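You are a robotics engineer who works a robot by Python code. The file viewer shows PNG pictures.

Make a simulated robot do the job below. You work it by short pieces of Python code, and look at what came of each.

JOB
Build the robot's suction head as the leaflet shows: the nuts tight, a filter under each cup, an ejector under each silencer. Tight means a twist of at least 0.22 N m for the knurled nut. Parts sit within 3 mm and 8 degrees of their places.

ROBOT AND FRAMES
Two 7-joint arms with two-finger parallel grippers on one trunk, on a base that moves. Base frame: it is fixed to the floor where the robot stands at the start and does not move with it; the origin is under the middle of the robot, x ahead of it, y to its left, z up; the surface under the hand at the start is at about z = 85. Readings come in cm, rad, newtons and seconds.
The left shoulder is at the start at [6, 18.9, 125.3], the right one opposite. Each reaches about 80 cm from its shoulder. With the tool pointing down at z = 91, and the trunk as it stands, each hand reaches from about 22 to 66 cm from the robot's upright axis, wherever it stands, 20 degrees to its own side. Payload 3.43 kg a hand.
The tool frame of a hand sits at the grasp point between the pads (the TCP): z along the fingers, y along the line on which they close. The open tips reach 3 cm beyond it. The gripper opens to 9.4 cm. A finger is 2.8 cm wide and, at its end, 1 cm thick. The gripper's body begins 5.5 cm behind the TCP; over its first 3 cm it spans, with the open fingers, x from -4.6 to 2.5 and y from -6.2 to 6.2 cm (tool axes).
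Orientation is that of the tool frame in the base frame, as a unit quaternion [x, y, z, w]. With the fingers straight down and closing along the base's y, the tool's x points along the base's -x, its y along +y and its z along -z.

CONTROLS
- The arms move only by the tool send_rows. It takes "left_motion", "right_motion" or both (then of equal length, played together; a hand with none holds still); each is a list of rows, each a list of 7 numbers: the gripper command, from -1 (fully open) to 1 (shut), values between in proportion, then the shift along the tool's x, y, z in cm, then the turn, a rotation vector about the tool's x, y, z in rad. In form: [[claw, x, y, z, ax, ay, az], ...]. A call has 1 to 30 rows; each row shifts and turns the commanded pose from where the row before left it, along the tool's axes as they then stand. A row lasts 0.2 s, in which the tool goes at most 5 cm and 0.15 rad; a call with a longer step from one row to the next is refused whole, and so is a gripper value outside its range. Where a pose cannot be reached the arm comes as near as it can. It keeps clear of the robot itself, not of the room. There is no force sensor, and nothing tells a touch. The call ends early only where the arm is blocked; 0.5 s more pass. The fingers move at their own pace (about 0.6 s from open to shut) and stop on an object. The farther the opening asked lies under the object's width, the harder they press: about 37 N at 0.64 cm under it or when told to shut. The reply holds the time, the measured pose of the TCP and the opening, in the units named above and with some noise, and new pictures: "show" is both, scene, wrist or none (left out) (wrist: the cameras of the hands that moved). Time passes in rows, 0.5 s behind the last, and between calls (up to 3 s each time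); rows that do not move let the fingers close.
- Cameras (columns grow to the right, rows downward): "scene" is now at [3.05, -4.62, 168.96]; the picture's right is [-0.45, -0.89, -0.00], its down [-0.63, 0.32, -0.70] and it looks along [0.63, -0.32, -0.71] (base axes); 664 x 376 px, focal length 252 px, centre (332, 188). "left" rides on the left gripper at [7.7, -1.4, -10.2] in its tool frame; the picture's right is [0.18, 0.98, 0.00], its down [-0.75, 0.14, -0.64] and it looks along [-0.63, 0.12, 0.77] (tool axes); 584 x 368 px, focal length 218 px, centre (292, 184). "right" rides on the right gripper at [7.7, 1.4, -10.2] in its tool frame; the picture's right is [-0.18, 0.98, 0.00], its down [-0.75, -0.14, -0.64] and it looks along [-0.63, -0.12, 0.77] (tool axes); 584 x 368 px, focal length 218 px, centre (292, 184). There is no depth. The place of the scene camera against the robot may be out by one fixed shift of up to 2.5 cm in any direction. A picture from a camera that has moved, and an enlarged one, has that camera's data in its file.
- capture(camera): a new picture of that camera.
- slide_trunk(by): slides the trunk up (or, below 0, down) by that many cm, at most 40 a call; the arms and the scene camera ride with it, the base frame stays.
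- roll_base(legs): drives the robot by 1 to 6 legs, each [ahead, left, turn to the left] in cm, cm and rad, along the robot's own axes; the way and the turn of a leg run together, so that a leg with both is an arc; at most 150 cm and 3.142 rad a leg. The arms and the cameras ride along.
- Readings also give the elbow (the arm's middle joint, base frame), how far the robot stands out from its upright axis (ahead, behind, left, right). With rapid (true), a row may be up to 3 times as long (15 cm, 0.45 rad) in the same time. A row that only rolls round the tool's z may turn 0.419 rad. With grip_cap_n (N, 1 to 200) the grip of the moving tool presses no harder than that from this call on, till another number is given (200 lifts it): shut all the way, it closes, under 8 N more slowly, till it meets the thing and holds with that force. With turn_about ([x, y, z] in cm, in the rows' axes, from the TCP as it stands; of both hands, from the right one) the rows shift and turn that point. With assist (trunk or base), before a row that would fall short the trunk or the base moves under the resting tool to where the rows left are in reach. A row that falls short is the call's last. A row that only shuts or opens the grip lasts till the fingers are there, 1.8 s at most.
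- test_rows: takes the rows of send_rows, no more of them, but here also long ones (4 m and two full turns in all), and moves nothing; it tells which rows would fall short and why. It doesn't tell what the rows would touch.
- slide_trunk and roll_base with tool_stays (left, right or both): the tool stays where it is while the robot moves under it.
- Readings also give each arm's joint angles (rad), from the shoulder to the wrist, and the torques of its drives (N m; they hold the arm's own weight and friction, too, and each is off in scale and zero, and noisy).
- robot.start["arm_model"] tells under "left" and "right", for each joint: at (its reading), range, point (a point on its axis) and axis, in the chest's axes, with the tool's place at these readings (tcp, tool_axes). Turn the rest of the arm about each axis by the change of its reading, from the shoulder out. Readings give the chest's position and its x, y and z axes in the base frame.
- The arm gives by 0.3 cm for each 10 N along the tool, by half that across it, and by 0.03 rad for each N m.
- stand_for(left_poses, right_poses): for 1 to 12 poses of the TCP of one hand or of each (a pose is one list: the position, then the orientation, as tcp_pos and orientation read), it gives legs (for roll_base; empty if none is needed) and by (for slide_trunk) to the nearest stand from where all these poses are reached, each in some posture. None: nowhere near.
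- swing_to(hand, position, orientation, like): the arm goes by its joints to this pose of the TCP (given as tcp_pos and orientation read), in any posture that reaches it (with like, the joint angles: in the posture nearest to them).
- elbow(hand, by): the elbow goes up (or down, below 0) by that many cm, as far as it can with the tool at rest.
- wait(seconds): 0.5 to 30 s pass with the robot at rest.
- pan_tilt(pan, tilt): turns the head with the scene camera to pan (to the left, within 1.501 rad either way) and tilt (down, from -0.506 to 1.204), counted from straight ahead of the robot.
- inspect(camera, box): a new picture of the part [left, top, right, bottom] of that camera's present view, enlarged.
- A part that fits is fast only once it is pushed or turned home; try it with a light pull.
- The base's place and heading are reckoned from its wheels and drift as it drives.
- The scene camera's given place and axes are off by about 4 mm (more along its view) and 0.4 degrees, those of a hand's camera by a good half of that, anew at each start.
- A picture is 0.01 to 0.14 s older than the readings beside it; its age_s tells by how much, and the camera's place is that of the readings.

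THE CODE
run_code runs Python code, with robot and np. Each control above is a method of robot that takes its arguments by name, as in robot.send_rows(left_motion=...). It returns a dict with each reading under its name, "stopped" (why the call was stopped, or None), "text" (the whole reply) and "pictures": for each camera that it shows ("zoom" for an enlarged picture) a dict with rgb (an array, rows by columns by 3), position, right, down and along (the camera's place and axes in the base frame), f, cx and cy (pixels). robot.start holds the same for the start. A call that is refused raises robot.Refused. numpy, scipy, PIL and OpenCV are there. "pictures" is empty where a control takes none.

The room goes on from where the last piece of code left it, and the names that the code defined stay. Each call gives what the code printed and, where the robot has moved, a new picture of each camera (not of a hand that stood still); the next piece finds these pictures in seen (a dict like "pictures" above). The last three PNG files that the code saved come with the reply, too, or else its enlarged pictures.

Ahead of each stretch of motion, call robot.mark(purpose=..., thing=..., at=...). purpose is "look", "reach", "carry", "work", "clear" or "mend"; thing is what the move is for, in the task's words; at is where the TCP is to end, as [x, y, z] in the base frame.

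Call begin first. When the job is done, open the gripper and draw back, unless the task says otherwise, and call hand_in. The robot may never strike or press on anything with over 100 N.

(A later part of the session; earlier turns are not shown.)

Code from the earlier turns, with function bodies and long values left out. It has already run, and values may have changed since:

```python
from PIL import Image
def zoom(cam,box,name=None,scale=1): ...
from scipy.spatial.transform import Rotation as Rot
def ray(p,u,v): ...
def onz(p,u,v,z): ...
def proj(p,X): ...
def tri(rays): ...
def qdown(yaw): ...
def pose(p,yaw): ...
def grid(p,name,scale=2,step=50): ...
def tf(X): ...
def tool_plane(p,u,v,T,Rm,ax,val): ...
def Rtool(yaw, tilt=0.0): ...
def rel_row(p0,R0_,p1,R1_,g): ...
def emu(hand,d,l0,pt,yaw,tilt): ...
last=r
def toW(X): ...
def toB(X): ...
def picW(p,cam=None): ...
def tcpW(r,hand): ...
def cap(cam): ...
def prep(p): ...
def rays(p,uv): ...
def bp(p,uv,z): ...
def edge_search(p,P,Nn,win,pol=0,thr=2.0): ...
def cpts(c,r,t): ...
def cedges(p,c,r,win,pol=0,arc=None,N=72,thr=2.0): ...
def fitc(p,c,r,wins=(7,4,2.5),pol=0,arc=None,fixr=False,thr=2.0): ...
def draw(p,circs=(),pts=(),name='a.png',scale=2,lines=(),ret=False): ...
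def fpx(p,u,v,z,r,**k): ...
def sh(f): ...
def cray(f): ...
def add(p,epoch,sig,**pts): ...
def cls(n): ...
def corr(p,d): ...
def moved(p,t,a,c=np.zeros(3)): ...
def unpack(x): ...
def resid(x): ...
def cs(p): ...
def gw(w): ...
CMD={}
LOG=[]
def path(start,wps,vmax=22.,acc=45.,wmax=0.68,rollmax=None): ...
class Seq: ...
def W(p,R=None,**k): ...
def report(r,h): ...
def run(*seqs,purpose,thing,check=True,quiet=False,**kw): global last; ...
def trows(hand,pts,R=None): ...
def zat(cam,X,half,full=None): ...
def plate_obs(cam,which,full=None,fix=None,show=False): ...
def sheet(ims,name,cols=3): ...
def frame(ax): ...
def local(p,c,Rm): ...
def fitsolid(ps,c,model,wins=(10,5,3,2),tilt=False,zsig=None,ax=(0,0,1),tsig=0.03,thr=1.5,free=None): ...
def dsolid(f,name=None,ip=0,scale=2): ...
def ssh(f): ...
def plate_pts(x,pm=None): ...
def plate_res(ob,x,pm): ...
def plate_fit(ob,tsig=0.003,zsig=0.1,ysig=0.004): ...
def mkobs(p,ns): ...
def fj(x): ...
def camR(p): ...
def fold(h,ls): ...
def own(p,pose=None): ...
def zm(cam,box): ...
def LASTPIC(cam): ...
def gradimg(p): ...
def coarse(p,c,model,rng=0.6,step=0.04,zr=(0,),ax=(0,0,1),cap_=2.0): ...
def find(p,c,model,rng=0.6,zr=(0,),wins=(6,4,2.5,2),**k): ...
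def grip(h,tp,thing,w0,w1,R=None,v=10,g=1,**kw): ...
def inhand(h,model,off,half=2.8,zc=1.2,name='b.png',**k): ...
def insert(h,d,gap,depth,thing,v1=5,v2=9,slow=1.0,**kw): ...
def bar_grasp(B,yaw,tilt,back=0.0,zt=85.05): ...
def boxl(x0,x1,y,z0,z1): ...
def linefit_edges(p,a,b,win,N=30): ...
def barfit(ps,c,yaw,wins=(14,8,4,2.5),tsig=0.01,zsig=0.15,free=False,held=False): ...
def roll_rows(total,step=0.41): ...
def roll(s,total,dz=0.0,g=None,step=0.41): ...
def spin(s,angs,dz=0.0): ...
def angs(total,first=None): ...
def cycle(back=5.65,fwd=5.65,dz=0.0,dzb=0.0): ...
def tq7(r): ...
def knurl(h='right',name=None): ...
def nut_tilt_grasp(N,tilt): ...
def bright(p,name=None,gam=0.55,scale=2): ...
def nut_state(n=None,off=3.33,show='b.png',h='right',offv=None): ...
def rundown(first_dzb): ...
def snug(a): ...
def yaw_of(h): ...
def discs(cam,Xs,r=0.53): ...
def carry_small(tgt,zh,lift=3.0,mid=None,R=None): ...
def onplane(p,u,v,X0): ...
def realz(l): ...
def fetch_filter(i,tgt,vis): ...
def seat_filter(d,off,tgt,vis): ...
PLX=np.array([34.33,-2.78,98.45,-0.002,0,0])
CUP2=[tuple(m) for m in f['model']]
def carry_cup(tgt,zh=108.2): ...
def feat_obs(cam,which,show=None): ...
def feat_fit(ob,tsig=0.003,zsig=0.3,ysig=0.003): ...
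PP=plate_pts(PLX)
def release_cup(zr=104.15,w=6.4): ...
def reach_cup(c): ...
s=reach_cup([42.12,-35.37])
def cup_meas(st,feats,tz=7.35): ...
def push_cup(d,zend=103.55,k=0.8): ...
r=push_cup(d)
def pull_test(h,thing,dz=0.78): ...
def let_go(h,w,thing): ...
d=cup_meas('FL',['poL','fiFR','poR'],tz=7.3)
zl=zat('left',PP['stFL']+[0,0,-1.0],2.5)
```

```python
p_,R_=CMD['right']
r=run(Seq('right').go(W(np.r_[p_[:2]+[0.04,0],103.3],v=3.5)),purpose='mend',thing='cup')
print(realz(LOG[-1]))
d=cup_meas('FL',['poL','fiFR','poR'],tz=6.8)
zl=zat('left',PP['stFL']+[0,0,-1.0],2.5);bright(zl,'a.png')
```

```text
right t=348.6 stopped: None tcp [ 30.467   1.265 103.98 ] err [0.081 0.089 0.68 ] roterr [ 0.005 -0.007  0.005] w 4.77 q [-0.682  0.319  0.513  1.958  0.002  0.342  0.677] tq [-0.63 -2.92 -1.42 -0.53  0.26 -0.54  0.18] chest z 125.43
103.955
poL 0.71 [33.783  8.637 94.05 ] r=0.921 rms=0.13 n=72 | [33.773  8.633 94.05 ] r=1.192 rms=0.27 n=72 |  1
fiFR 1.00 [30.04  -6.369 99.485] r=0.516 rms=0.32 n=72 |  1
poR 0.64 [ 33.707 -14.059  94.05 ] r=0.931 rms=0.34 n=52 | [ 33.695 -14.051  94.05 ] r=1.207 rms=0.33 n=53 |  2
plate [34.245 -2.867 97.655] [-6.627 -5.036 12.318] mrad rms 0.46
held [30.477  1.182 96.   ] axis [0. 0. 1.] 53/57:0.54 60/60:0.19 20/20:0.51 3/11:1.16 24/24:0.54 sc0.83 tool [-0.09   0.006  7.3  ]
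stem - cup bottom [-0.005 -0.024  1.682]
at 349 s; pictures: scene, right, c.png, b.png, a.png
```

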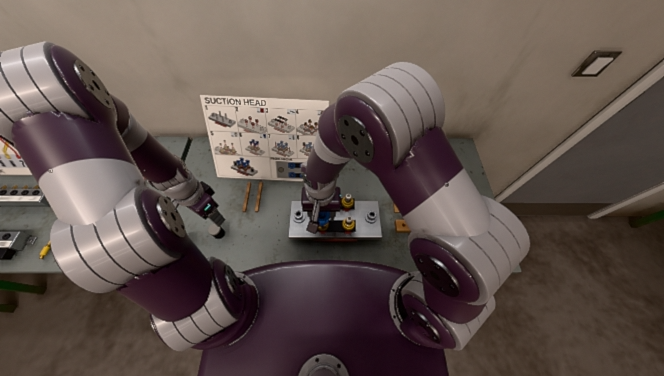

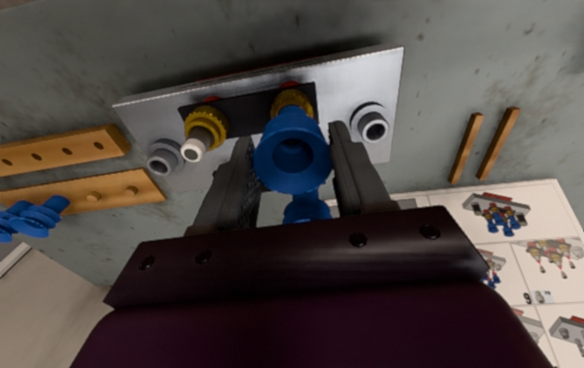

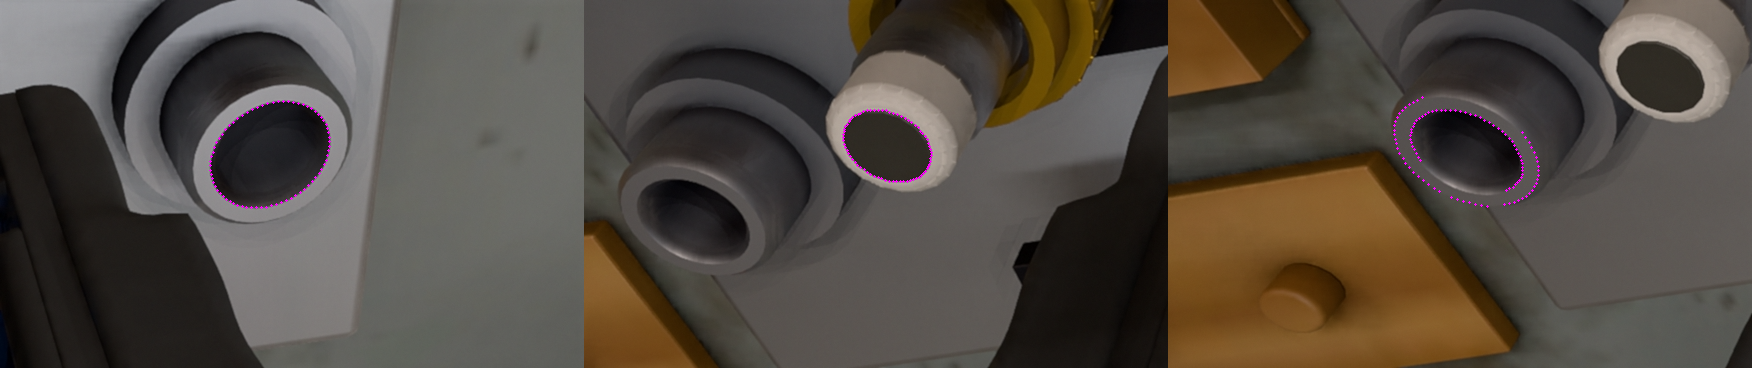

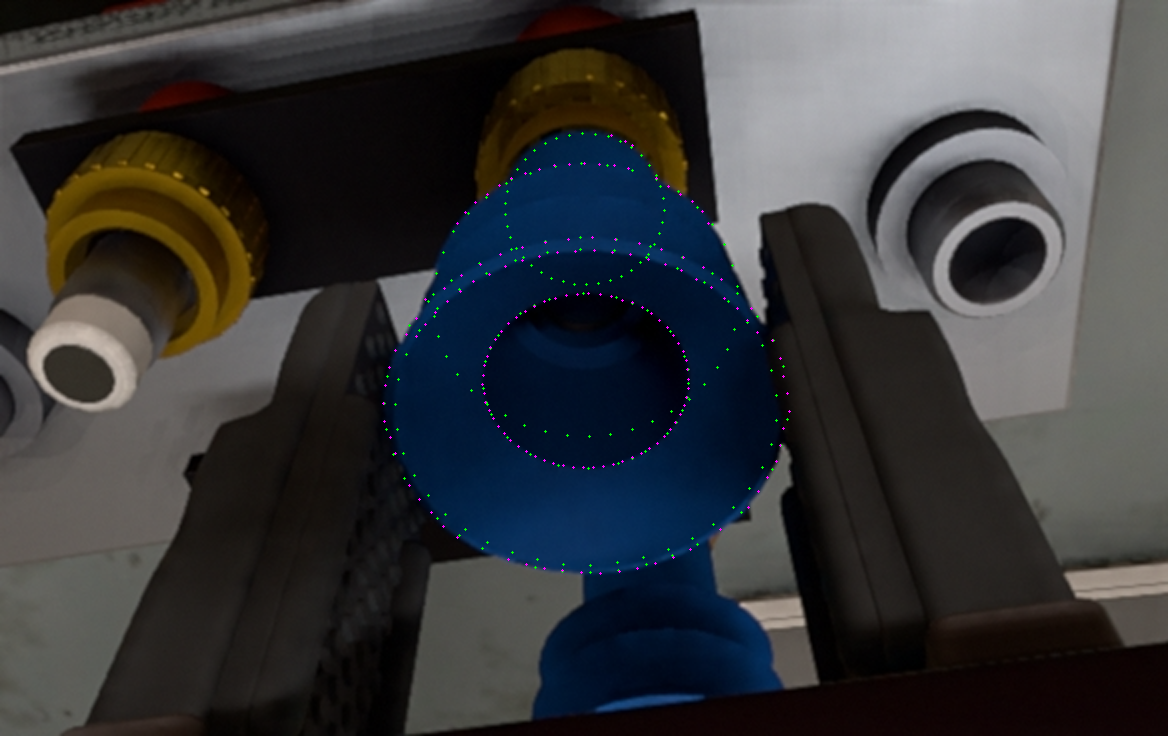

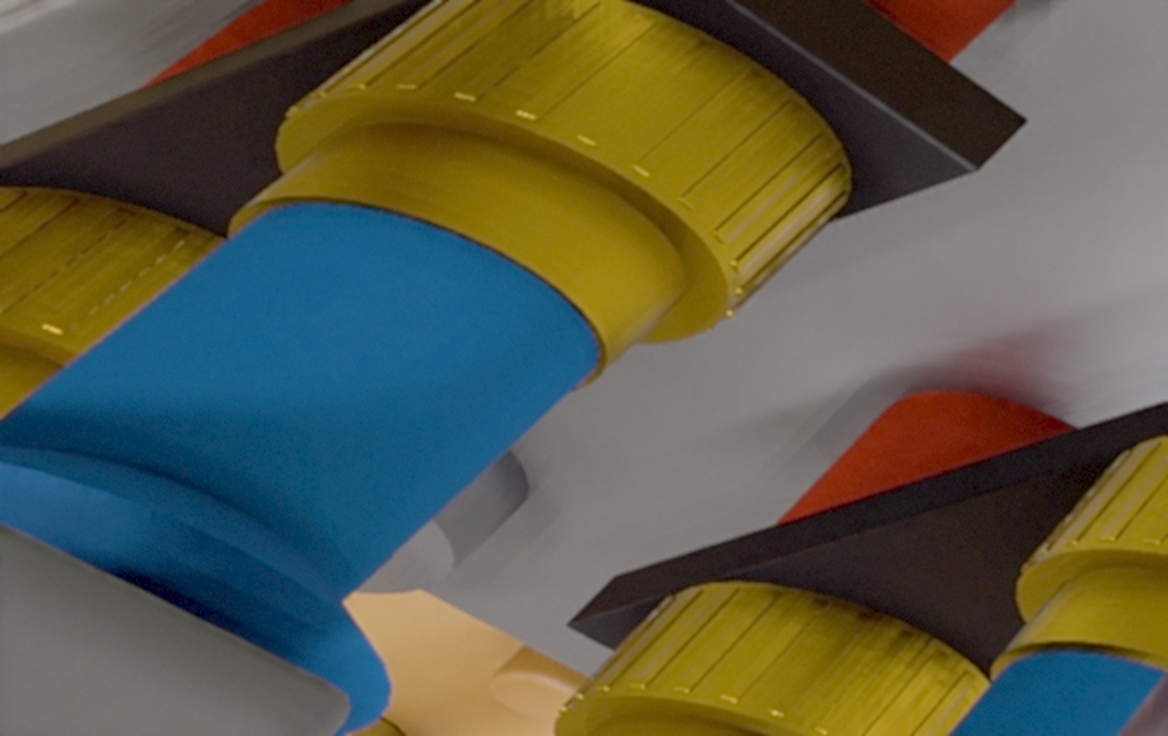

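```python
p_,R_=CMD['right']
r=run(Seq('right').go(W(np.r_[p_[:2],104.45],v=3)),purpose='work',thing='cup')
print(realz(LOG[-1]))
d=cup_meas('FL',['poL','fiFR','poR'],tz=7.4)
zl=zat('left',PP['stFL']+[0,0,-1.0],2.5);bright(zl,'a.png')
```

```text
right t=349.6 stopped: None tcp [ 30.534   1.204 104.03 ] err [ 0.147  0.027 -0.42 ] roterr [ 0.001  0.003 -0.001] w 4.76 q [-0.682  0.311  0.51   1.963  0.009  0.358  0.675] tq [ 0.13 -9.5  -7.89 -3.    0.03 -0.04  0.05] chest z 125.2
104.08500000000001
poL 0.99 [34.339  8.959 94.05 ] r=0.972 rms=0.11 n=72 | [34.329  8.953 94.05 ] r=1.258 rms=0.18 n=72 |  2
fiFR 1.00 [30.524 -6.99  99.485] r=0.551 rms=0.32 n=72 |  1
poR 0.89 [ 34.284 -14.826  94.05 ] r=0.940 rms=0.41 n=52 | [ 34.307 -14.853  94.05 ] r=1.264 rms=0.31 n=56 |  2
plate [34.24  -2.884 98.612] [-2.266 -1.418  3.613] mrad rms 0.70
held [30.472  1.185 97.186] axis [0. 0. 1.] 57/58:0.57 60/60:0.19 20/20:0.51 4/13:1.10 24/24:0.52 sc0.97 tool [-0.086  0.009  7.264]
stem - cup bottom [-0.023 -0.06   1.434]
at 350 s; pictures: scene, c.png, b.png, a.png
```

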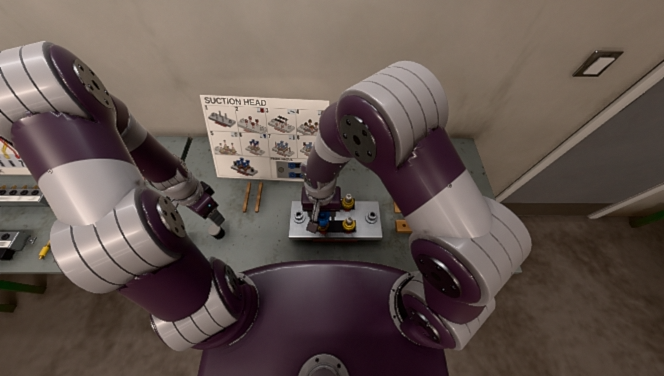

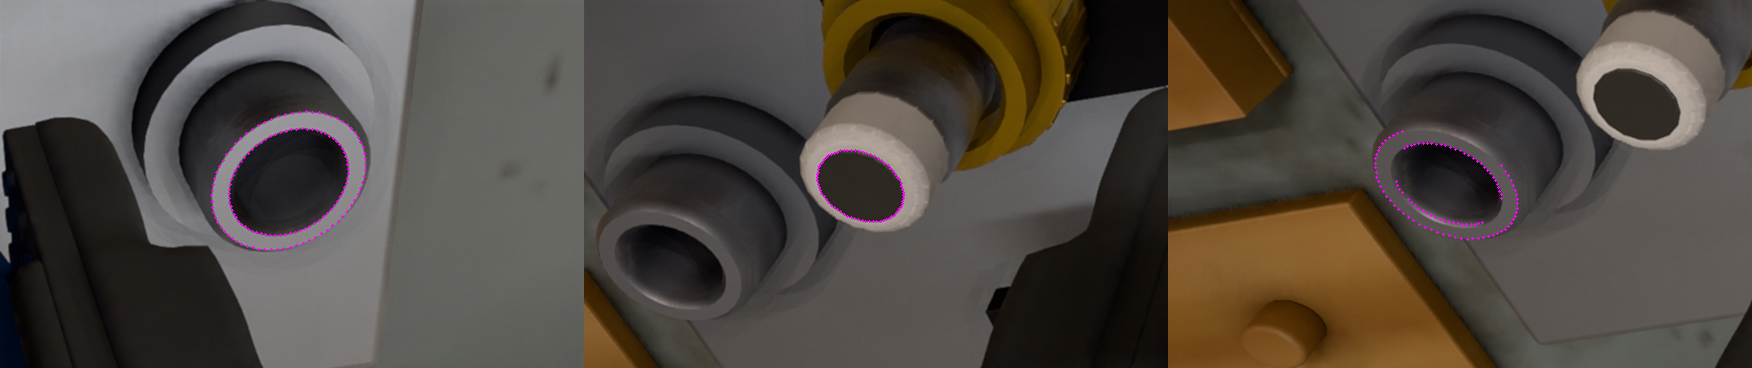

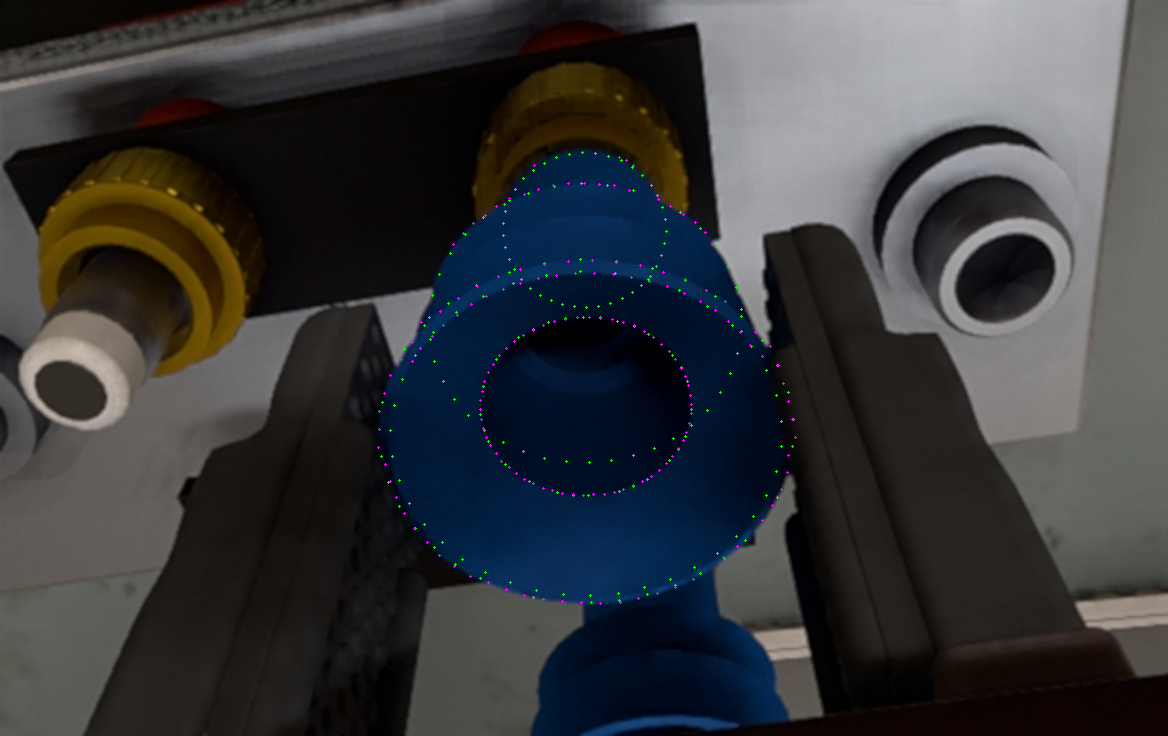

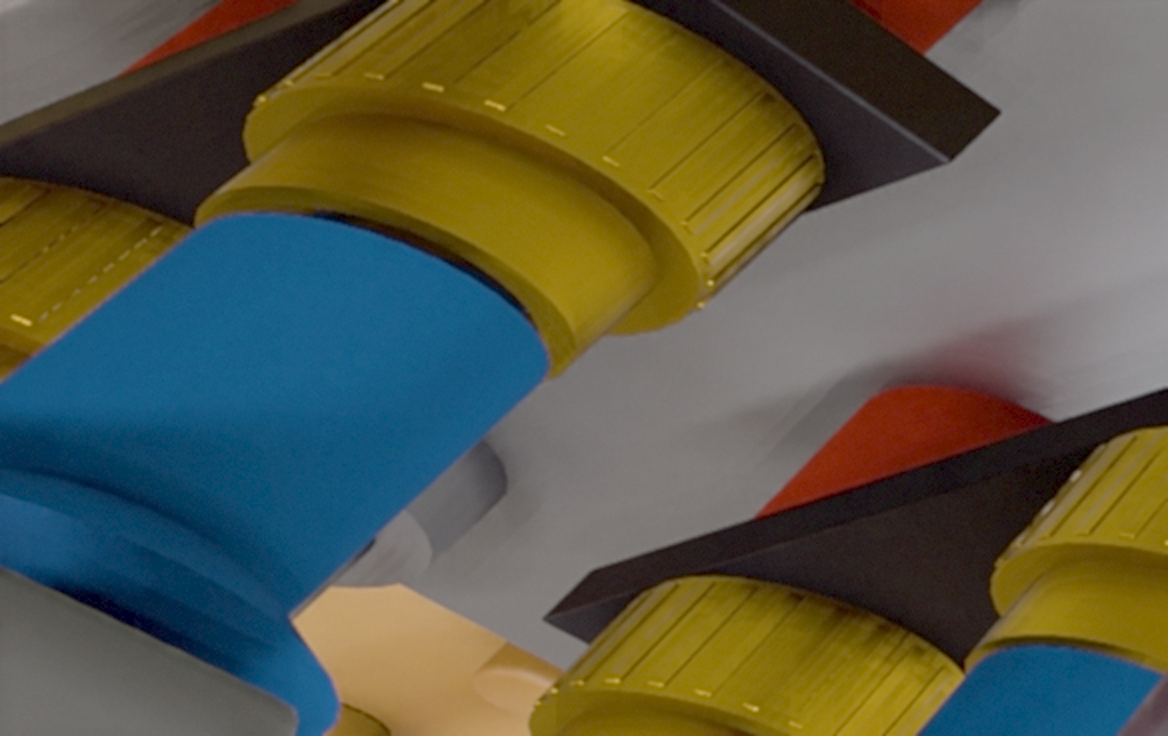

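```python
p_,R_=CMD['right'];c=p_+R_.apply([0,0,7.3]);zh=zat('right',c+np.array([0,0,4.5]),4.5)
f=find(zh,c,CUP2,tilt=True,tsig=0.2);print(ssh(f),R_.inv().apply(f['c']-p_));dsolid(f,'b.png')
zl=zat('left',PP['stBL']+[0,0,-1.9],1.5);bright(zl,'a.png')
zl=zat('left',PP['stFL']+[0,0,1],6);bright(zl,'c.png')
```

```text
[30.383  1.156 97.22 ] axis [0.013 0.006 1.   ] 55/57:0.57 60/60:0.16 21/21:0.50 14/14:0.19 24/24:0.21 sc0.97 [ 0.003 -0.021  7.23 ]
at 350 s; pictures: b.png, a.png, c.png
```

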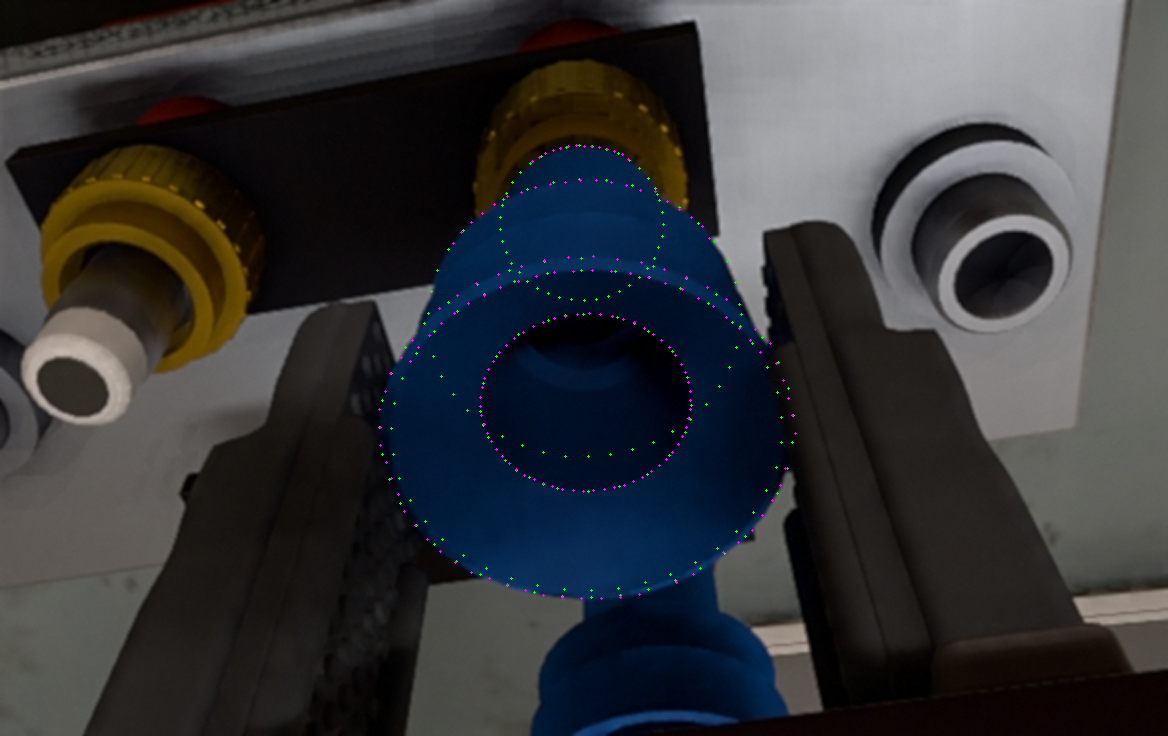

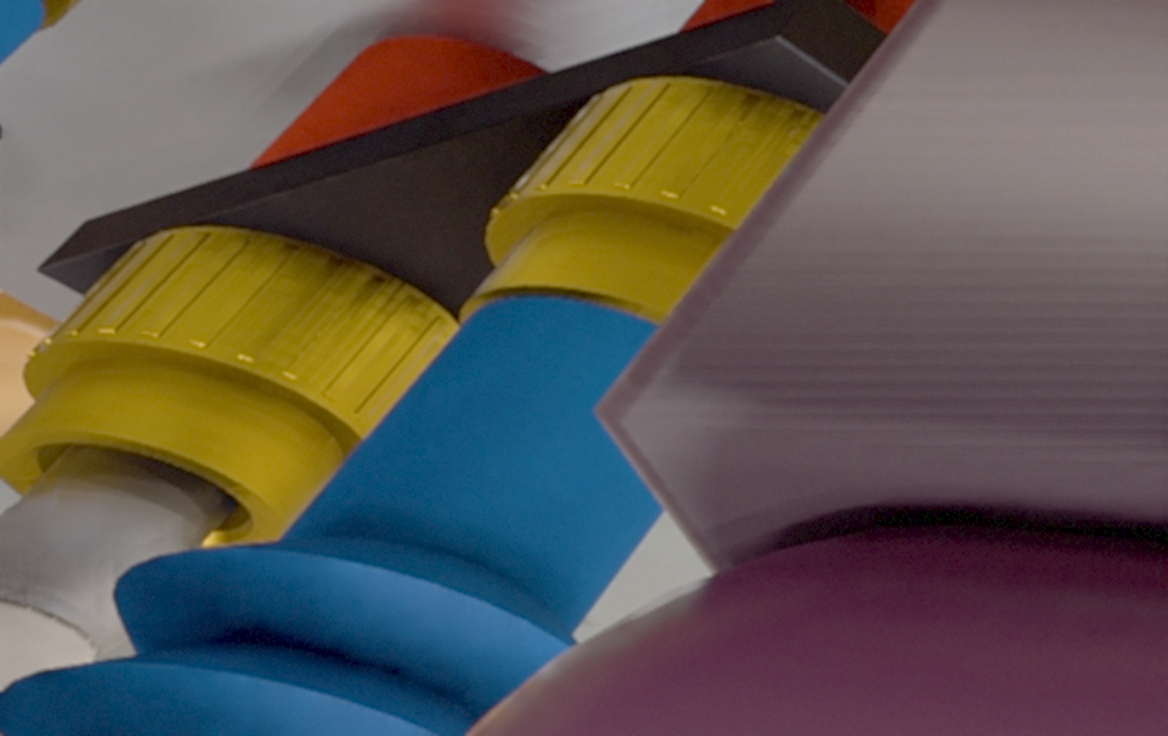

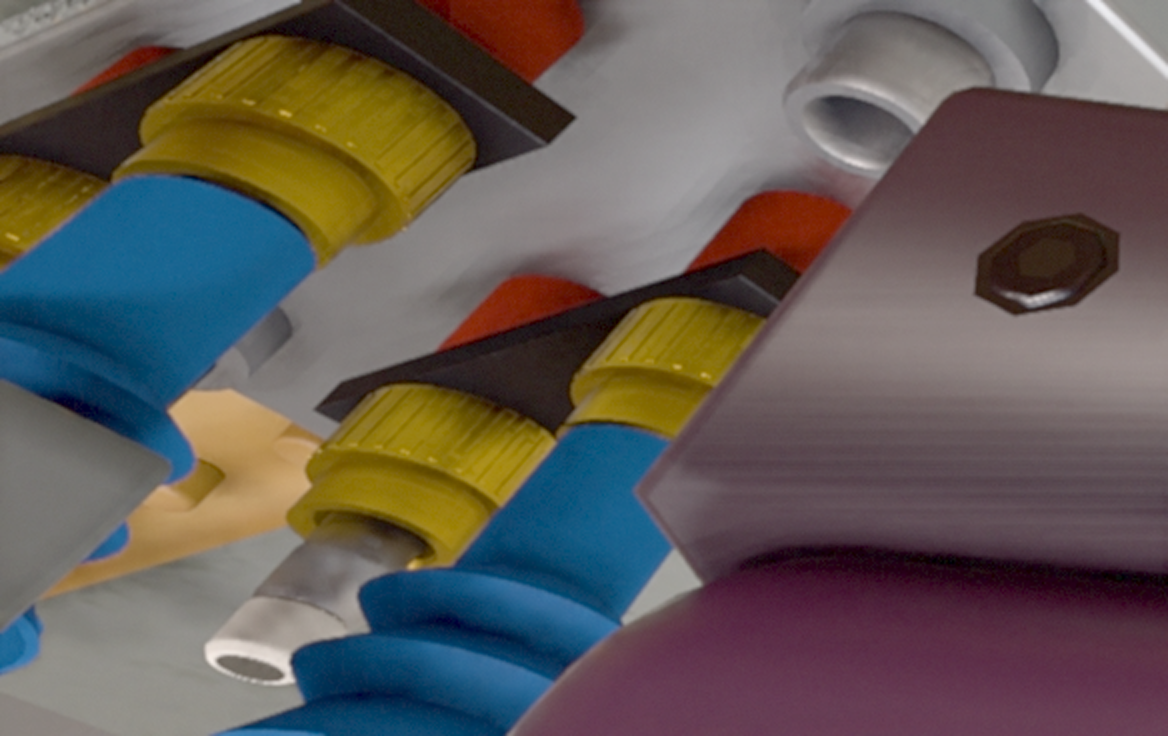

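```python
am=robot.start['arm_model']['right'];print(am.keys() if isinstance(am,dict) else type(am))
print(am)
names=[k for k,v in globals().items() if callable(v) and not k.startswith('_') and getattr(v,'__module__',None) in (None,'__main__',run.__module__)]
print(names)
```

```text
dict_keys(['at', 'range', 'point', 'axis', 'slides', 'tcp', 'tool_axes'])
{'at': [1.04999, 0.20909, 0.64542, 1.68477, -0.00017, 0.60231, -1.04999], 'range': [[-2.25147, 2.25147], [-0.31416, 2.70526], [-0.45379, 1.65806], [0.03491, 2.56563], [-2.86234, 2.86234], [-2.00713, 0.95993], [-3.00197, 3.00197]], 'point': [[5.91, -18.78, -9.94], [5.9, -18.77, 0.06], [7.52, -21.62, 15.6], [14.61, -33.97, 23.42], [18.48, -40.71, 18.26], [23.67, -49.76, 3.12], [23.68, -49.77, -3.88]], 'axis': [[0.0008, -0.0009, -1.0], [0.8674, 0.4976, 0.0003], [0.8674, 0.4976, 0.0003], [0.8674, 0.4976, 0.0003], [0.2826, -0.4921, -0.8234], [0.8673, 0.4977, 0.0002], [0.0007, -0.0009, -1.0]], 'slides': [False, False, False, False, False, False, False], 'tcp': [23.69, -49.78, -17.38], 'tool_axes': [[-1.0, -0.0001, -0.0007], [-0.0001, 1.0, -0.0009], [0.0007, -0.0009, -1.0]]}
['zoom', 'ray', 'onz', 'proj', 'tri', 'qdown', 'pose', 'grid', 'tf', 'tool_plane', 'Rtool', 'rel_row', 'emu', 'toW', 'toB', 'picW', 'tcpW', 'cap', 'zm', 'prep', 'rays', 'bp', 'edge_search', 'cpts', 'cedges', 'fitc', 'draw', 'fpx', 'sh', 'cray', 'add', 'cls', 'corr', 'moved', 'unpack', 'resid', 'cs', 'gw', 'path', 'W', 'report', 'run', 'trows', 'zat', 'LASTPIC', 'plate_obs', 'sheet', 'frame', 'local', 'fitsolid', 'dsolid', 'ssh', 'plate_pts', 'plate_res', 'plate_fit', 'mkobs', 'fj', 'camR', 'fold', 'own', 'gradimg', 'coarse', 'find', 'grip', 'inhand', 'insert', 'bar_grasp', 'boxl', 'linefit_edges', 'barfit', 'nut_state', 'roll_rows', 'roll', 'spin', 'angs',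 'cycle', 'tq7', 'knurl', 'nut_tilt_grasp', 'bright', 'rundown', 'snug', 'yaw_of', 'discs', 'carry_small', 'onplane', 'realz', 'fetch_filter', 'seat_filter', 'carry_cup', 'feat_obs', 'feat_fit', 'release_cup', 'reach_cup', 'cup_meas', 'push_cup', 'pull_test', 'let_go']
at 350 s; pictures: none, as the robot has not moved
```

```python
def jac(h,q):
    am=robot.start['arm_model'][h];pt=np.array(am['point'],float);ax=np.array(am['axis'],float);tcp=np.array(am['tcp'],float);dq=np.array(q)-np.array(am['at'])
    for i in range(7):
        R=Rot.from_rotvec(ax[i]/np.linalg.norm(ax[i])*dq[i])
        for j in range(i+1,7): pt[j]=pt[i]+R.apply(pt[j]-pt[i]);ax[j]=R.apply(ax[j])
        tcp=pt[i]+R.apply(tcp-pt[i])
    return np.r_[np.cross(ax,(tcp-pt)/100).T,ax.T]
def force(l,l0):
    h=l['h'];J=jac(h,l['r'][h+'_joint angles']);dt=np.array(l['r'][h+'_joint torques'])-np.array(l0['r'][h+'_joint torques'])
    w=np.array([.4,.4,.3,.2,.1,.1,.08])
    return np.linalg.lstsq(J.T/w[:,None],dt/w,rcond=None)[0]
n=len(LOG)
for i in range(n-32,n): 
    l=LOG[i];print(i,l['h'],l['r']['time_s'],l['cmd'][0],round(l['tcp'][0][2]-l['cmd'][0][2],2),l['r'][l['h']+'_grip_width'],np.array(l['r'][l['h']+'_joint torques']))
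```

```text
80 right 283.8 [ 33.191 -26.289  90.83 ] -0.34 1.52 [  0.36 -11.51  -5.53  -0.57   0.06   0.02  -0.05]
81 right 287.4 [ 38.228   1.262 104.4  ] -0.3 1.52 [  0.63 -12.26  -7.33  -3.3    0.     0.05   0.04]
82 right 288.3 [ 38.118   1.162 103.2  ] -0.28 1.52 [  0.51 -12.49  -7.67  -3.57  -0.01   0.11  -0.05]
83 right 289.3 [ 38.128   1.187 101.38 ] -0.0 1.52 [ 0.48 -9.32 -5.47 -2.55  0.12 -0.12  0.02]
84 right 290.2 [ 38.128   1.187 101.38 ] -0.19 3.2 [  0.44 -12.54  -7.42  -2.65   0.01   0.06   0.  ]
85 right 295.6 [ 33.23  -31.266  90.83 ] -0.32 1.49 [  0.11 -11.74  -6.35  -1.     0.07   0.1   -0.03]
86 right 299.4 [ 30.568   1.228 104.   ] -0.37 1.49 [ 0.24 -9.94 -7.09 -2.66 -0.06 -0.07  0.11]
87 right 300.9 [ 30.424   1.213 101.51 ] -0.09 1.49 [-0.16 -7.55 -5.46 -2.57 -0.03 -0.21  0.12]
88 right 301.5 [ 30.424   1.213 101.51 ] -0.41 3.21 [  0.46 -10.3   -6.98  -2.42   0.01  -0.09  -0.05]
89 right 306.9 [ 33.229 -36.265  90.83 ] -0.35 1.51 [  0.47 -12.55  -6.86  -1.41  -0.06   0.11   0.07]
90 right 310.9 [ 38.092  -6.818 104.   ] -0.49 1.5 [  0.72 -11.22  -7.73  -2.56   0.     0.07   0.02]
91 right 312.4 [ 38.026  -6.766 101.529] 0.0 1.5 [ 0.5  -7.91 -5.45 -2.33  0.16 -0.14  0.01]
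92 right 313.3 [ 38.026  -6.766 101.529] -0.36 3.19 [ -0.25 -10.93  -7.71  -2.8    0.     0.02   0.03]
93 right 317.8 [ 33.229 -41.269  90.83 ] -0.4 1.51 [  1.08 -11.55  -7.21  -1.86  -0.01   0.02   0.01]
94 right 321.1 [ 30.492  -6.802 104.   ] -0.3 1.51 [ 0.51 -8.04 -6.73 -1.96  0.08 -0.1  -0.07]
95 right 322.5 [ 30.457  -6.794 101.345] 0.19 1.51 [ 0.3  -6.47 -4.04 -1.56  0.09 -0.12  0.01]
96 right 323.3 [ 30.457  -6.794 101.345] -0.37 3.42 [ 0.09 -9.02 -6.83 -1.19  0.02 -0.05  0.07]
97 right 326.2 [ 42.3  -28.25  97.  ] -0.36 6.41 [  0.38 -12.92  -8.2   -2.54   0.04  -0.04   0.04]
98 right 328.2 [ 42.143 -28.369  93.58 ] -0.37 4.78 [  0.26 -12.84  -8.17  -2.23   0.01   0.11   0.08]
99 right 331.4 [ 38.118   1.232 108.2  ] -0.33 4.78 [  0.08 -11.39  -8.52  -3.48   0.1   -0.03   0.06]
100 right 333.4 [ 38.04    1.048 105.962] -0.17 4.78 [  0.14 -11.74  -8.76  -3.56  -0.02   0.04   0.05]
101 right 334.4 [ 38.09    1.108 103.962] -0.11 4.78 [ 0.65 -8.56 -6.46 -2.28  0.18  0.25 -0.01]
102 right 335.1 [ 38.09    1.108 103.412] 0.43 4.78 [ 0.3  -4.71 -2.3  -0.71  0.26 -0.45  0.01]
103 right 335.8 [ 38.09    1.108 104.4  ] -0.51 4.78 [  1.49 -13.27  -8.9   -3.28  -0.09   0.18   0.08]
104 right 336.2 [ 38.09    1.108 104.65 ] -0.76 4.78 [  0.82 -14.96 -11.17  -4.31  -0.06   0.06   0.07]
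105 right 337.2 [ 38.09    1.108 104.15 ] -0.21 6.37 [ -0.02 -11.1   -9.03  -3.36   0.    -0.02   0.06]
106 right 341.6 [ 42.12 -35.37  93.58] -0.42 4.77 [  0.32 -12.54  -7.7   -2.36   0.02   0.01  -0.01]
107 right 345.3 [ 30.388   1.078 107.8  ] -0.41 4.77 [ 0.26 -9.67 -7.96 -2.73  0.13  0.   -0.07]
108 right 346.7 [ 30.347   1.176 103.55 ] 0.48 4.77 [-0.53 -3.29 -1.72 -1.1   0.09 -0.52  0.04]
109 right 347.8 [ 30.347   1.176 104.81 ] -0.19 4.77 [-0.02 -9.09 -8.07 -3.04 -0.05  0.02  0.  ]
110 right 348.6 [ 30.387   1.176 103.3  ] 0.68 4.77 [-0.63 -2.92 -1.42 -0.53  0.26 -0.54  0.18]
111 right 349.6 [ 30.387   1.176 104.45 ] -0.42 4.76 [ 0.13 -9.5  -7.89 -3.    0.03 -0.04  0.05]
at 350 s; pictures: none, as the robot has not moved
```

```python
for i,j in [(83,82),(87,86),(91,90),(95,94),(101,100),(102,100),(103,105),(104,105),(108,109),(110,109),(111,109)]:
    print(i,np.round(force(LOG[i],LOG[j]),2))
PP=plate_pts(PLX);ims=[]
for k in ['FL','BL','BR','FR']:
    X=PP['st'+k]+[0,0,-1.7-2.59-0.15];z=zat('left',X+[0,0,1.5],2.2)
    md=[(2.59,1.455,0,(-1.2,1.2)),(1.65,1.8,0,(-1.4,1.4)),(0,1.8,0,(-1.1,1.1))]
    c1,sc=coarse(z,X,md,0.5,zr=(-.2,-.1,0,.1,.2))
    f=fitsolid(z,c1,md,wins=(5,3,2))
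    # slide along the line of sight to the stem's y
    u=f['c']-z['position'];t=(X[1]-z['position'][1])/u[1];c=z['position']+u*t
    print(k,f['stat'],'%.2f'%sc,c,c-X);dsolid(f,'t.png');ims.append(np.array(Image.open('t.png').resize((584,368))))
sheet(ims,'c.png')
```

```text
83 [-0.37  0.07 -9.02  0.26 -0.18 -0.07]
87 [ 1.24  2.67 -8.53 -0.4   0.19 -0.01]
91 [  3.12   1.81 -11.04   0.18   0.62   0.01]
95 [-0.33  1.03 -9.11 -0.62 -0.33 -0.09]
101 [ 1.44 -0.9  -7.6   0.54  0.75  0.07]
102 [ -0.32  -0.87 -21.06   1.03  -0.16   0.05]
103 [-1.03 -5.28  4.47  0.78 -0.17 -0.02]
104 [-1.14 -3.29  9.71  0.5  -0.24 -0.01]
108 [ -0.62   1.7  -23.08   0.25  -0.39  -0.04]
110 [ -2.57   1.08 -23.66   0.5   -0.75  -0.18]
111 [-0.5  -0.82  0.41  0.28 -0.09 -0.05]
FL 27/28:0.23 28/33:0.84 26/26:0.40 0.96 [30.676  1.228 93.822] [ 0.138 -0.    -0.188]
BL 13/13:0.41 13/16:0.79 14/14:0.57 0.62 [38.29   1.212 93.769] [ 0.152  0.    -0.241]
BR 23/25:0.48 28/29:0.78 26/26:0.55 0.87 [38.305 -6.788 93.743] [ 0.183  0.    -0.267]
FR 5/6:0.31 7/9:0.50 9/11:0.73 0.32 [30.77  -6.772 93.76 ] [ 0.248 -0.    -0.25 ]
at 350 s; pictures: t.png, c.png
```

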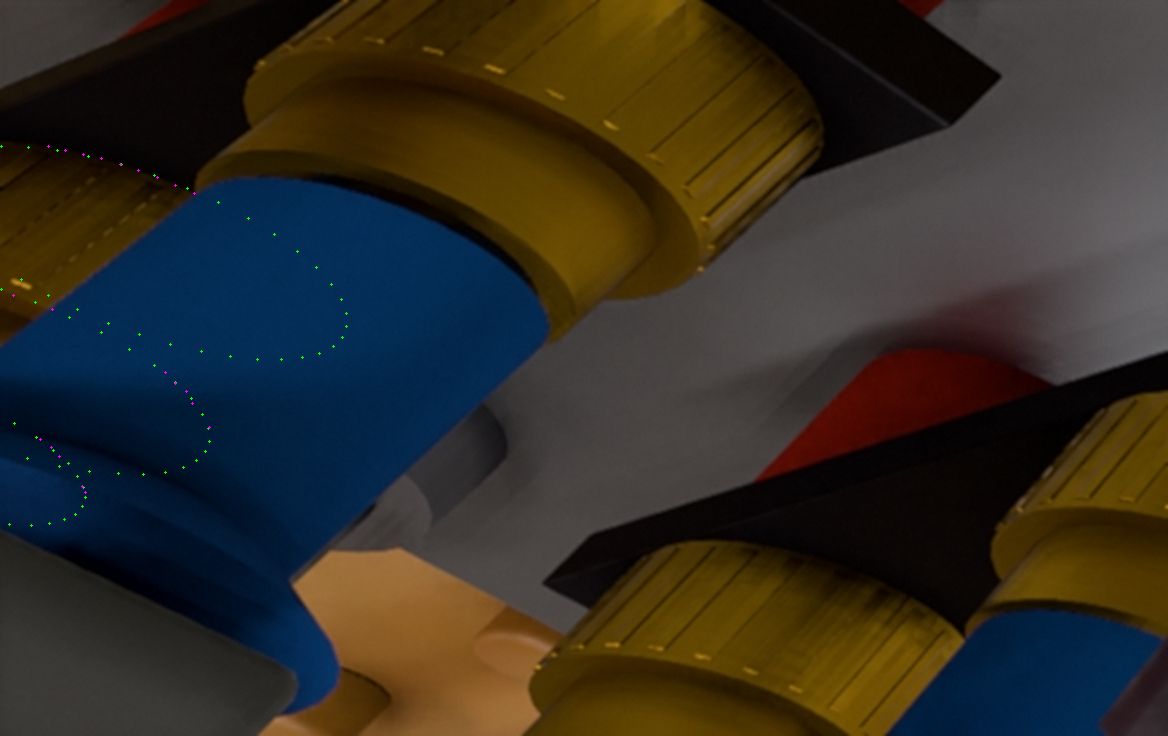

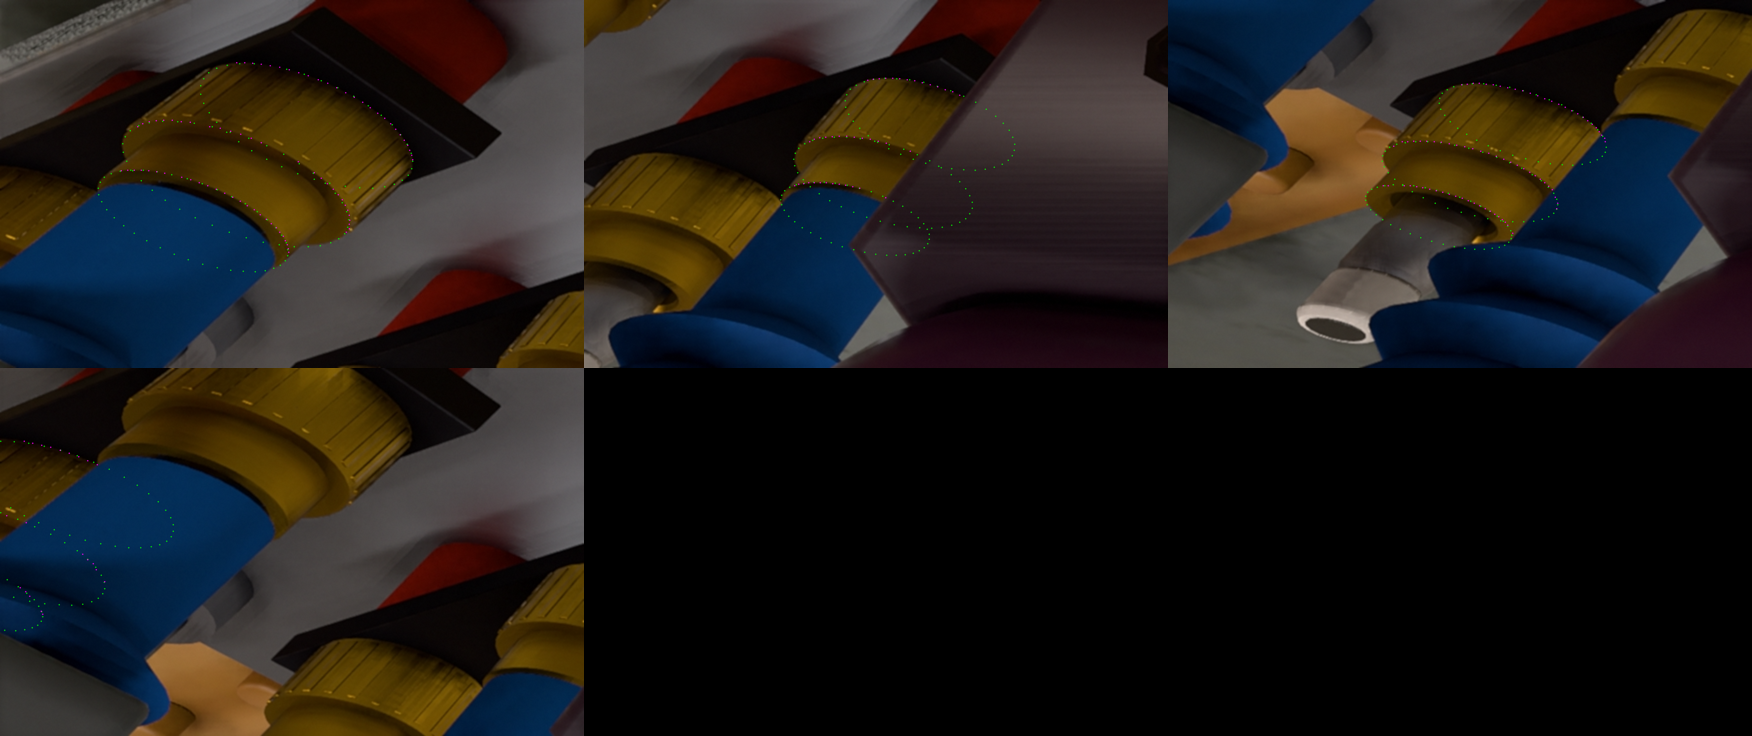

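```python
def side(k,crop=None):
    z=zat('left',PP['st'+k]+[0,0,-1.9],1.5);X=PP['st'+k]+[0,0,-1.95];u,v=proj(z,X)
    im=bright(z,scale=3);u=int(u*3);v=int(v*3);
    return im[max(v-260,0):v+160,max(u-330,0):u+330]
def side_sheet(ims,name='a.png'):
    H=max(i.shape[0] for i in ims);Wd=max(i.shape[1] for i in ims);n=len(ims);out=np.zeros((H*((n+1)//2),Wd*2,3),np.uint8)
    for j,i in enumerate(ims): out[(j//2)*H:(j//2)*H+i.shape[0],(j%2)*Wd:(j%2)*Wd+i.shape[1]]=i
    Image.fromarray(out).save(name)
FREE=LOG[109]
S=[side('FL')]
p_,R_=CMD['right']
r=run(Seq('right').go(W(np.r_[p_[:2]+[0.02,-0.02],103.7],v=1.2)),purpose='mend',thing='cup')
print(force(LOG[-1],FREE));S.append(side('FL'))
r=robot.wait(seconds=1.5);print(r['right_joint torques'],r['right_tcp_pos'],last['right_tcp_pos']);S.append(side('FL'))
d=cup_meas('FL',['poL','fiFR','poR'],tz=7.0)
side_sheet(S)
```

```text
right t=350.5 stopped: None tcp [ 30.53    1.346 103.8  ] err [0.123 0.189 0.1  ] roterr [ 0.006 -0.004  0.001] w 4.76 q [-0.681  0.318  0.515  1.96   0.009  0.342  0.674] tq [ 0.36 -5.25 -3.75 -2.13 -0.09 -0.27  0.07] chest z 125.35
[  2.348   0.624 -15.814  -0.161   0.03   -0.07 ]
[0.66, -6.03, -4.38, -1.99, -0.06, -0.15, 0.05] [38.03, -28.48, 103.8] [38.03, -28.48, 103.8]
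poL 0.97 [34.024  8.743 94.05 ] r=0.943 rms=0.13 n=72 | [34.015  8.738 94.05 ] r=1.220 rms=0.26 n=72 |  2
fiFR 1.00 [30.309 -6.695 99.485] r=0.533 rms=0.34 n=72 |  1
poR 0.93 [ 34.025 -14.462  94.05 ] r=0.920 rms=0.48 n=52 | [ 34.048 -14.484  94.05 ] r=1.237 rms=0.36 n=55 |  1
plate [34.271 -2.895 98.101] [-2.314 -6.568  8.326] mrad rms 0.47
held [30.496  1.166 96.435] axis [0. 0. 1.] 53/54:0.54 60/60:0.19 20/20:0.52 4/12:0.82 22/22:0.43 sc0.95 tool [-0.089  0.009  7.265]
stem - cup bottom [-0.016 -0.051  1.671]
at 352 s; pictures: scene, c.png, b.png, a.png
```

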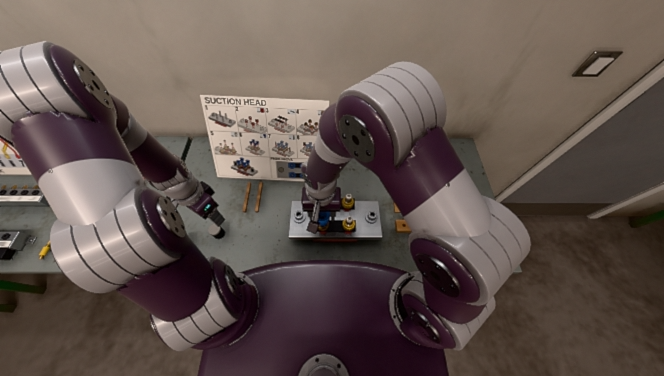

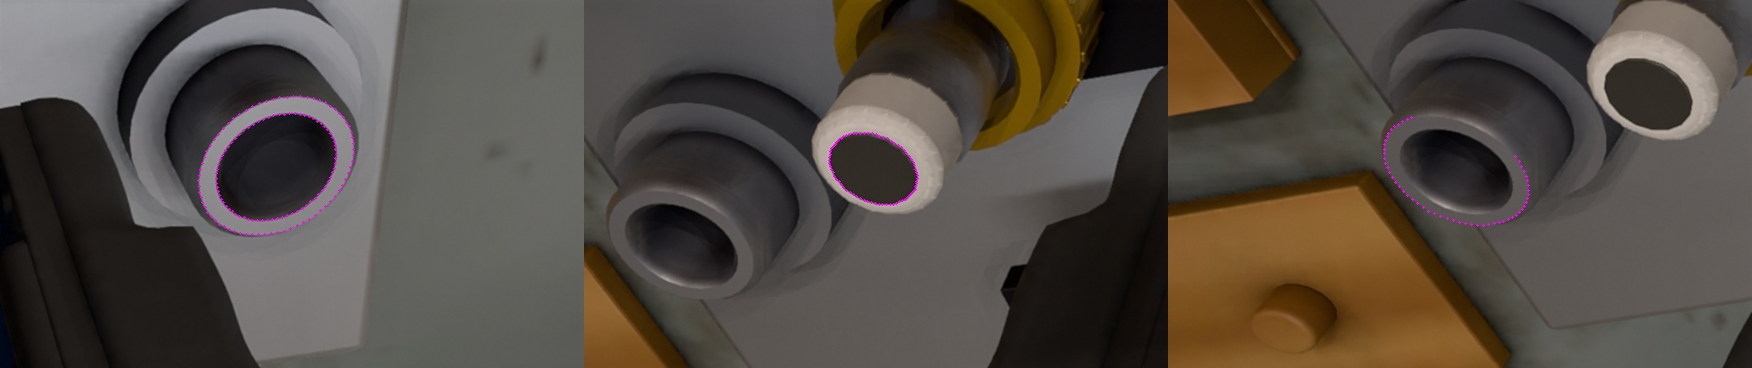

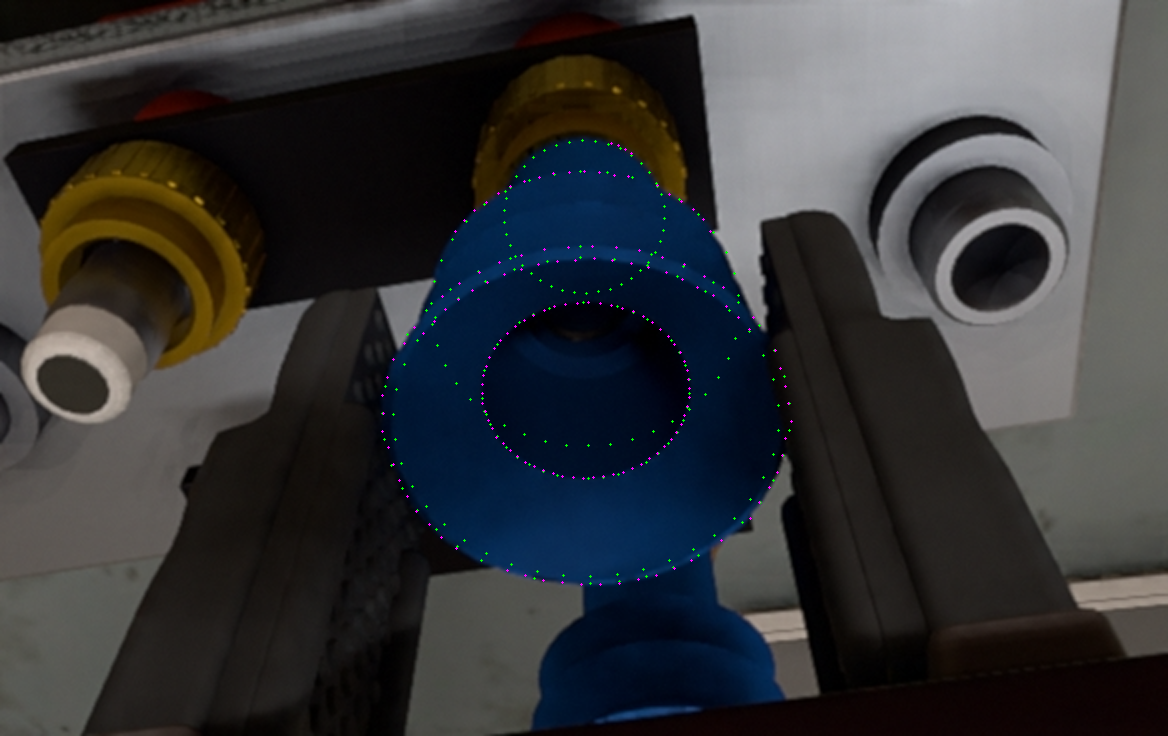

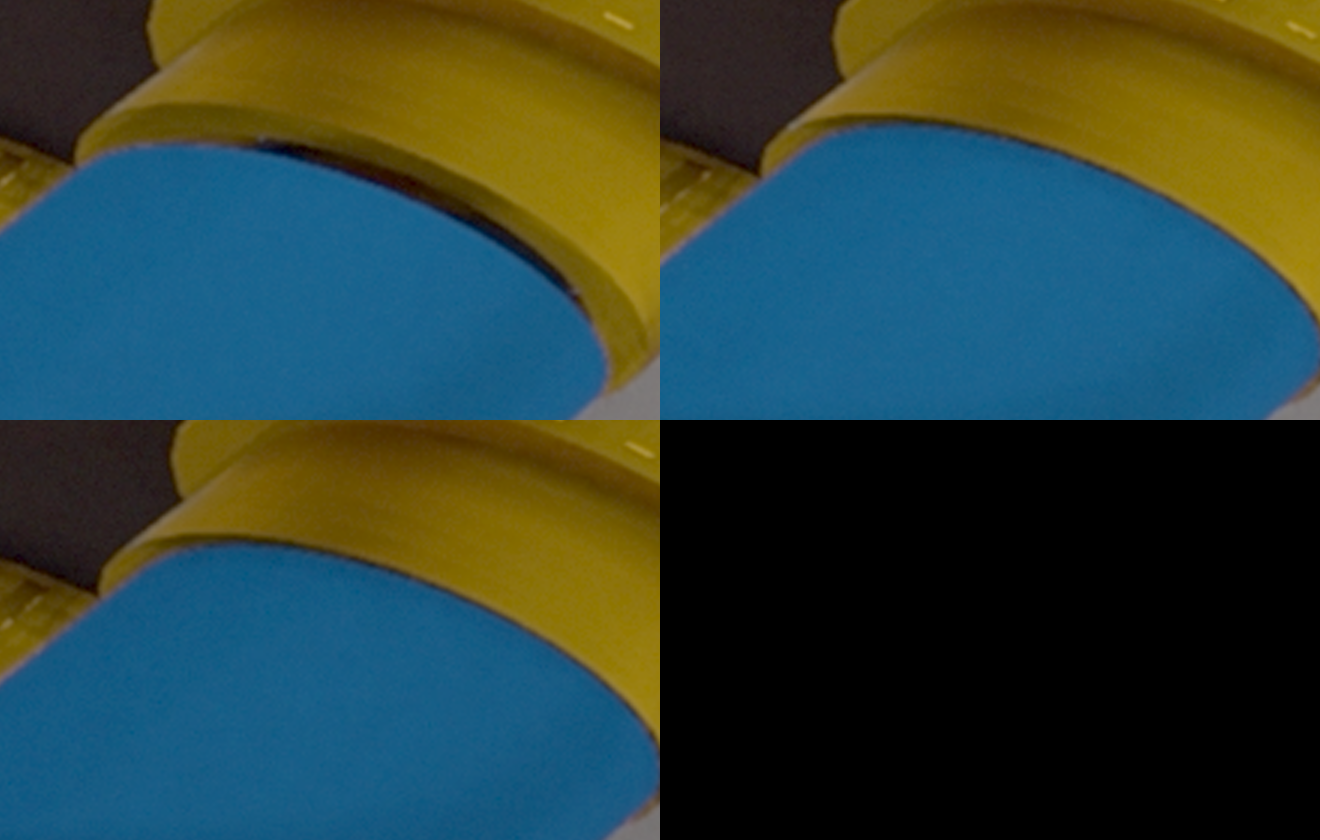

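```python
p_,R_=CMD['right']
r=run(Seq('right').go(W(np.r_[p_[:2]+[-0.01,-0.05],104.27],v=0.8)),purpose='mend',thing='cup')
print(force(LOG[-1],FREE));S=[side('FL')]
d=cup_meas('FL',['poL','fiFR','poR'],tz=7.3)
side_sheet(S+[side('BL')])
```

```text
right t=353.0 stopped: None tcp [ 30.577   1.215 103.85 ] err [ 0.18   0.108 -0.42 ] roterr [ 0.003  0.003 -0.001] w 4.76 q [-0.681  0.314  0.513  1.963  0.01   0.349  0.67 ] tq [ 0.34 -9.18 -7.74 -3.06 -0.02  0.11  0.01] chest z 125.37
[ 0.913 -0.692 -0.222  0.137  0.291 -0.009]
poL 0.99 [34.366  8.971 94.05 ] r=0.973 rms=0.10 n=72 | [34.357  8.966 94.05 ] r=1.259 rms=0.21 n=72 |  2
fiFR 1.00 [30.572 -7.011 99.485] r=0.553 rms=0.34 n=72 |  1
poR 0.88 [ 34.337 -14.869  94.05 ] r=0.941 rms=0.43 n=56 | [ 34.358 -14.895  94.05 ] r=1.268 rms=0.30 n=55 |  1
plate [34.259 -2.87  98.656] [-1.982 -3.423  3.477] mrad rms 0.48
held [30.48   1.118 97.013] axis [0. 0. 1.] 55/56:0.54 60/60:0.21 20/20:0.47 5/14:1.00 24/24:0.47 sc0.97 tool [-0.083  0.011  7.257]
stem - cup bottom [-0.013  0.02   1.642]
at 353 s; pictures: scene, c.png, b.png, a.png
```

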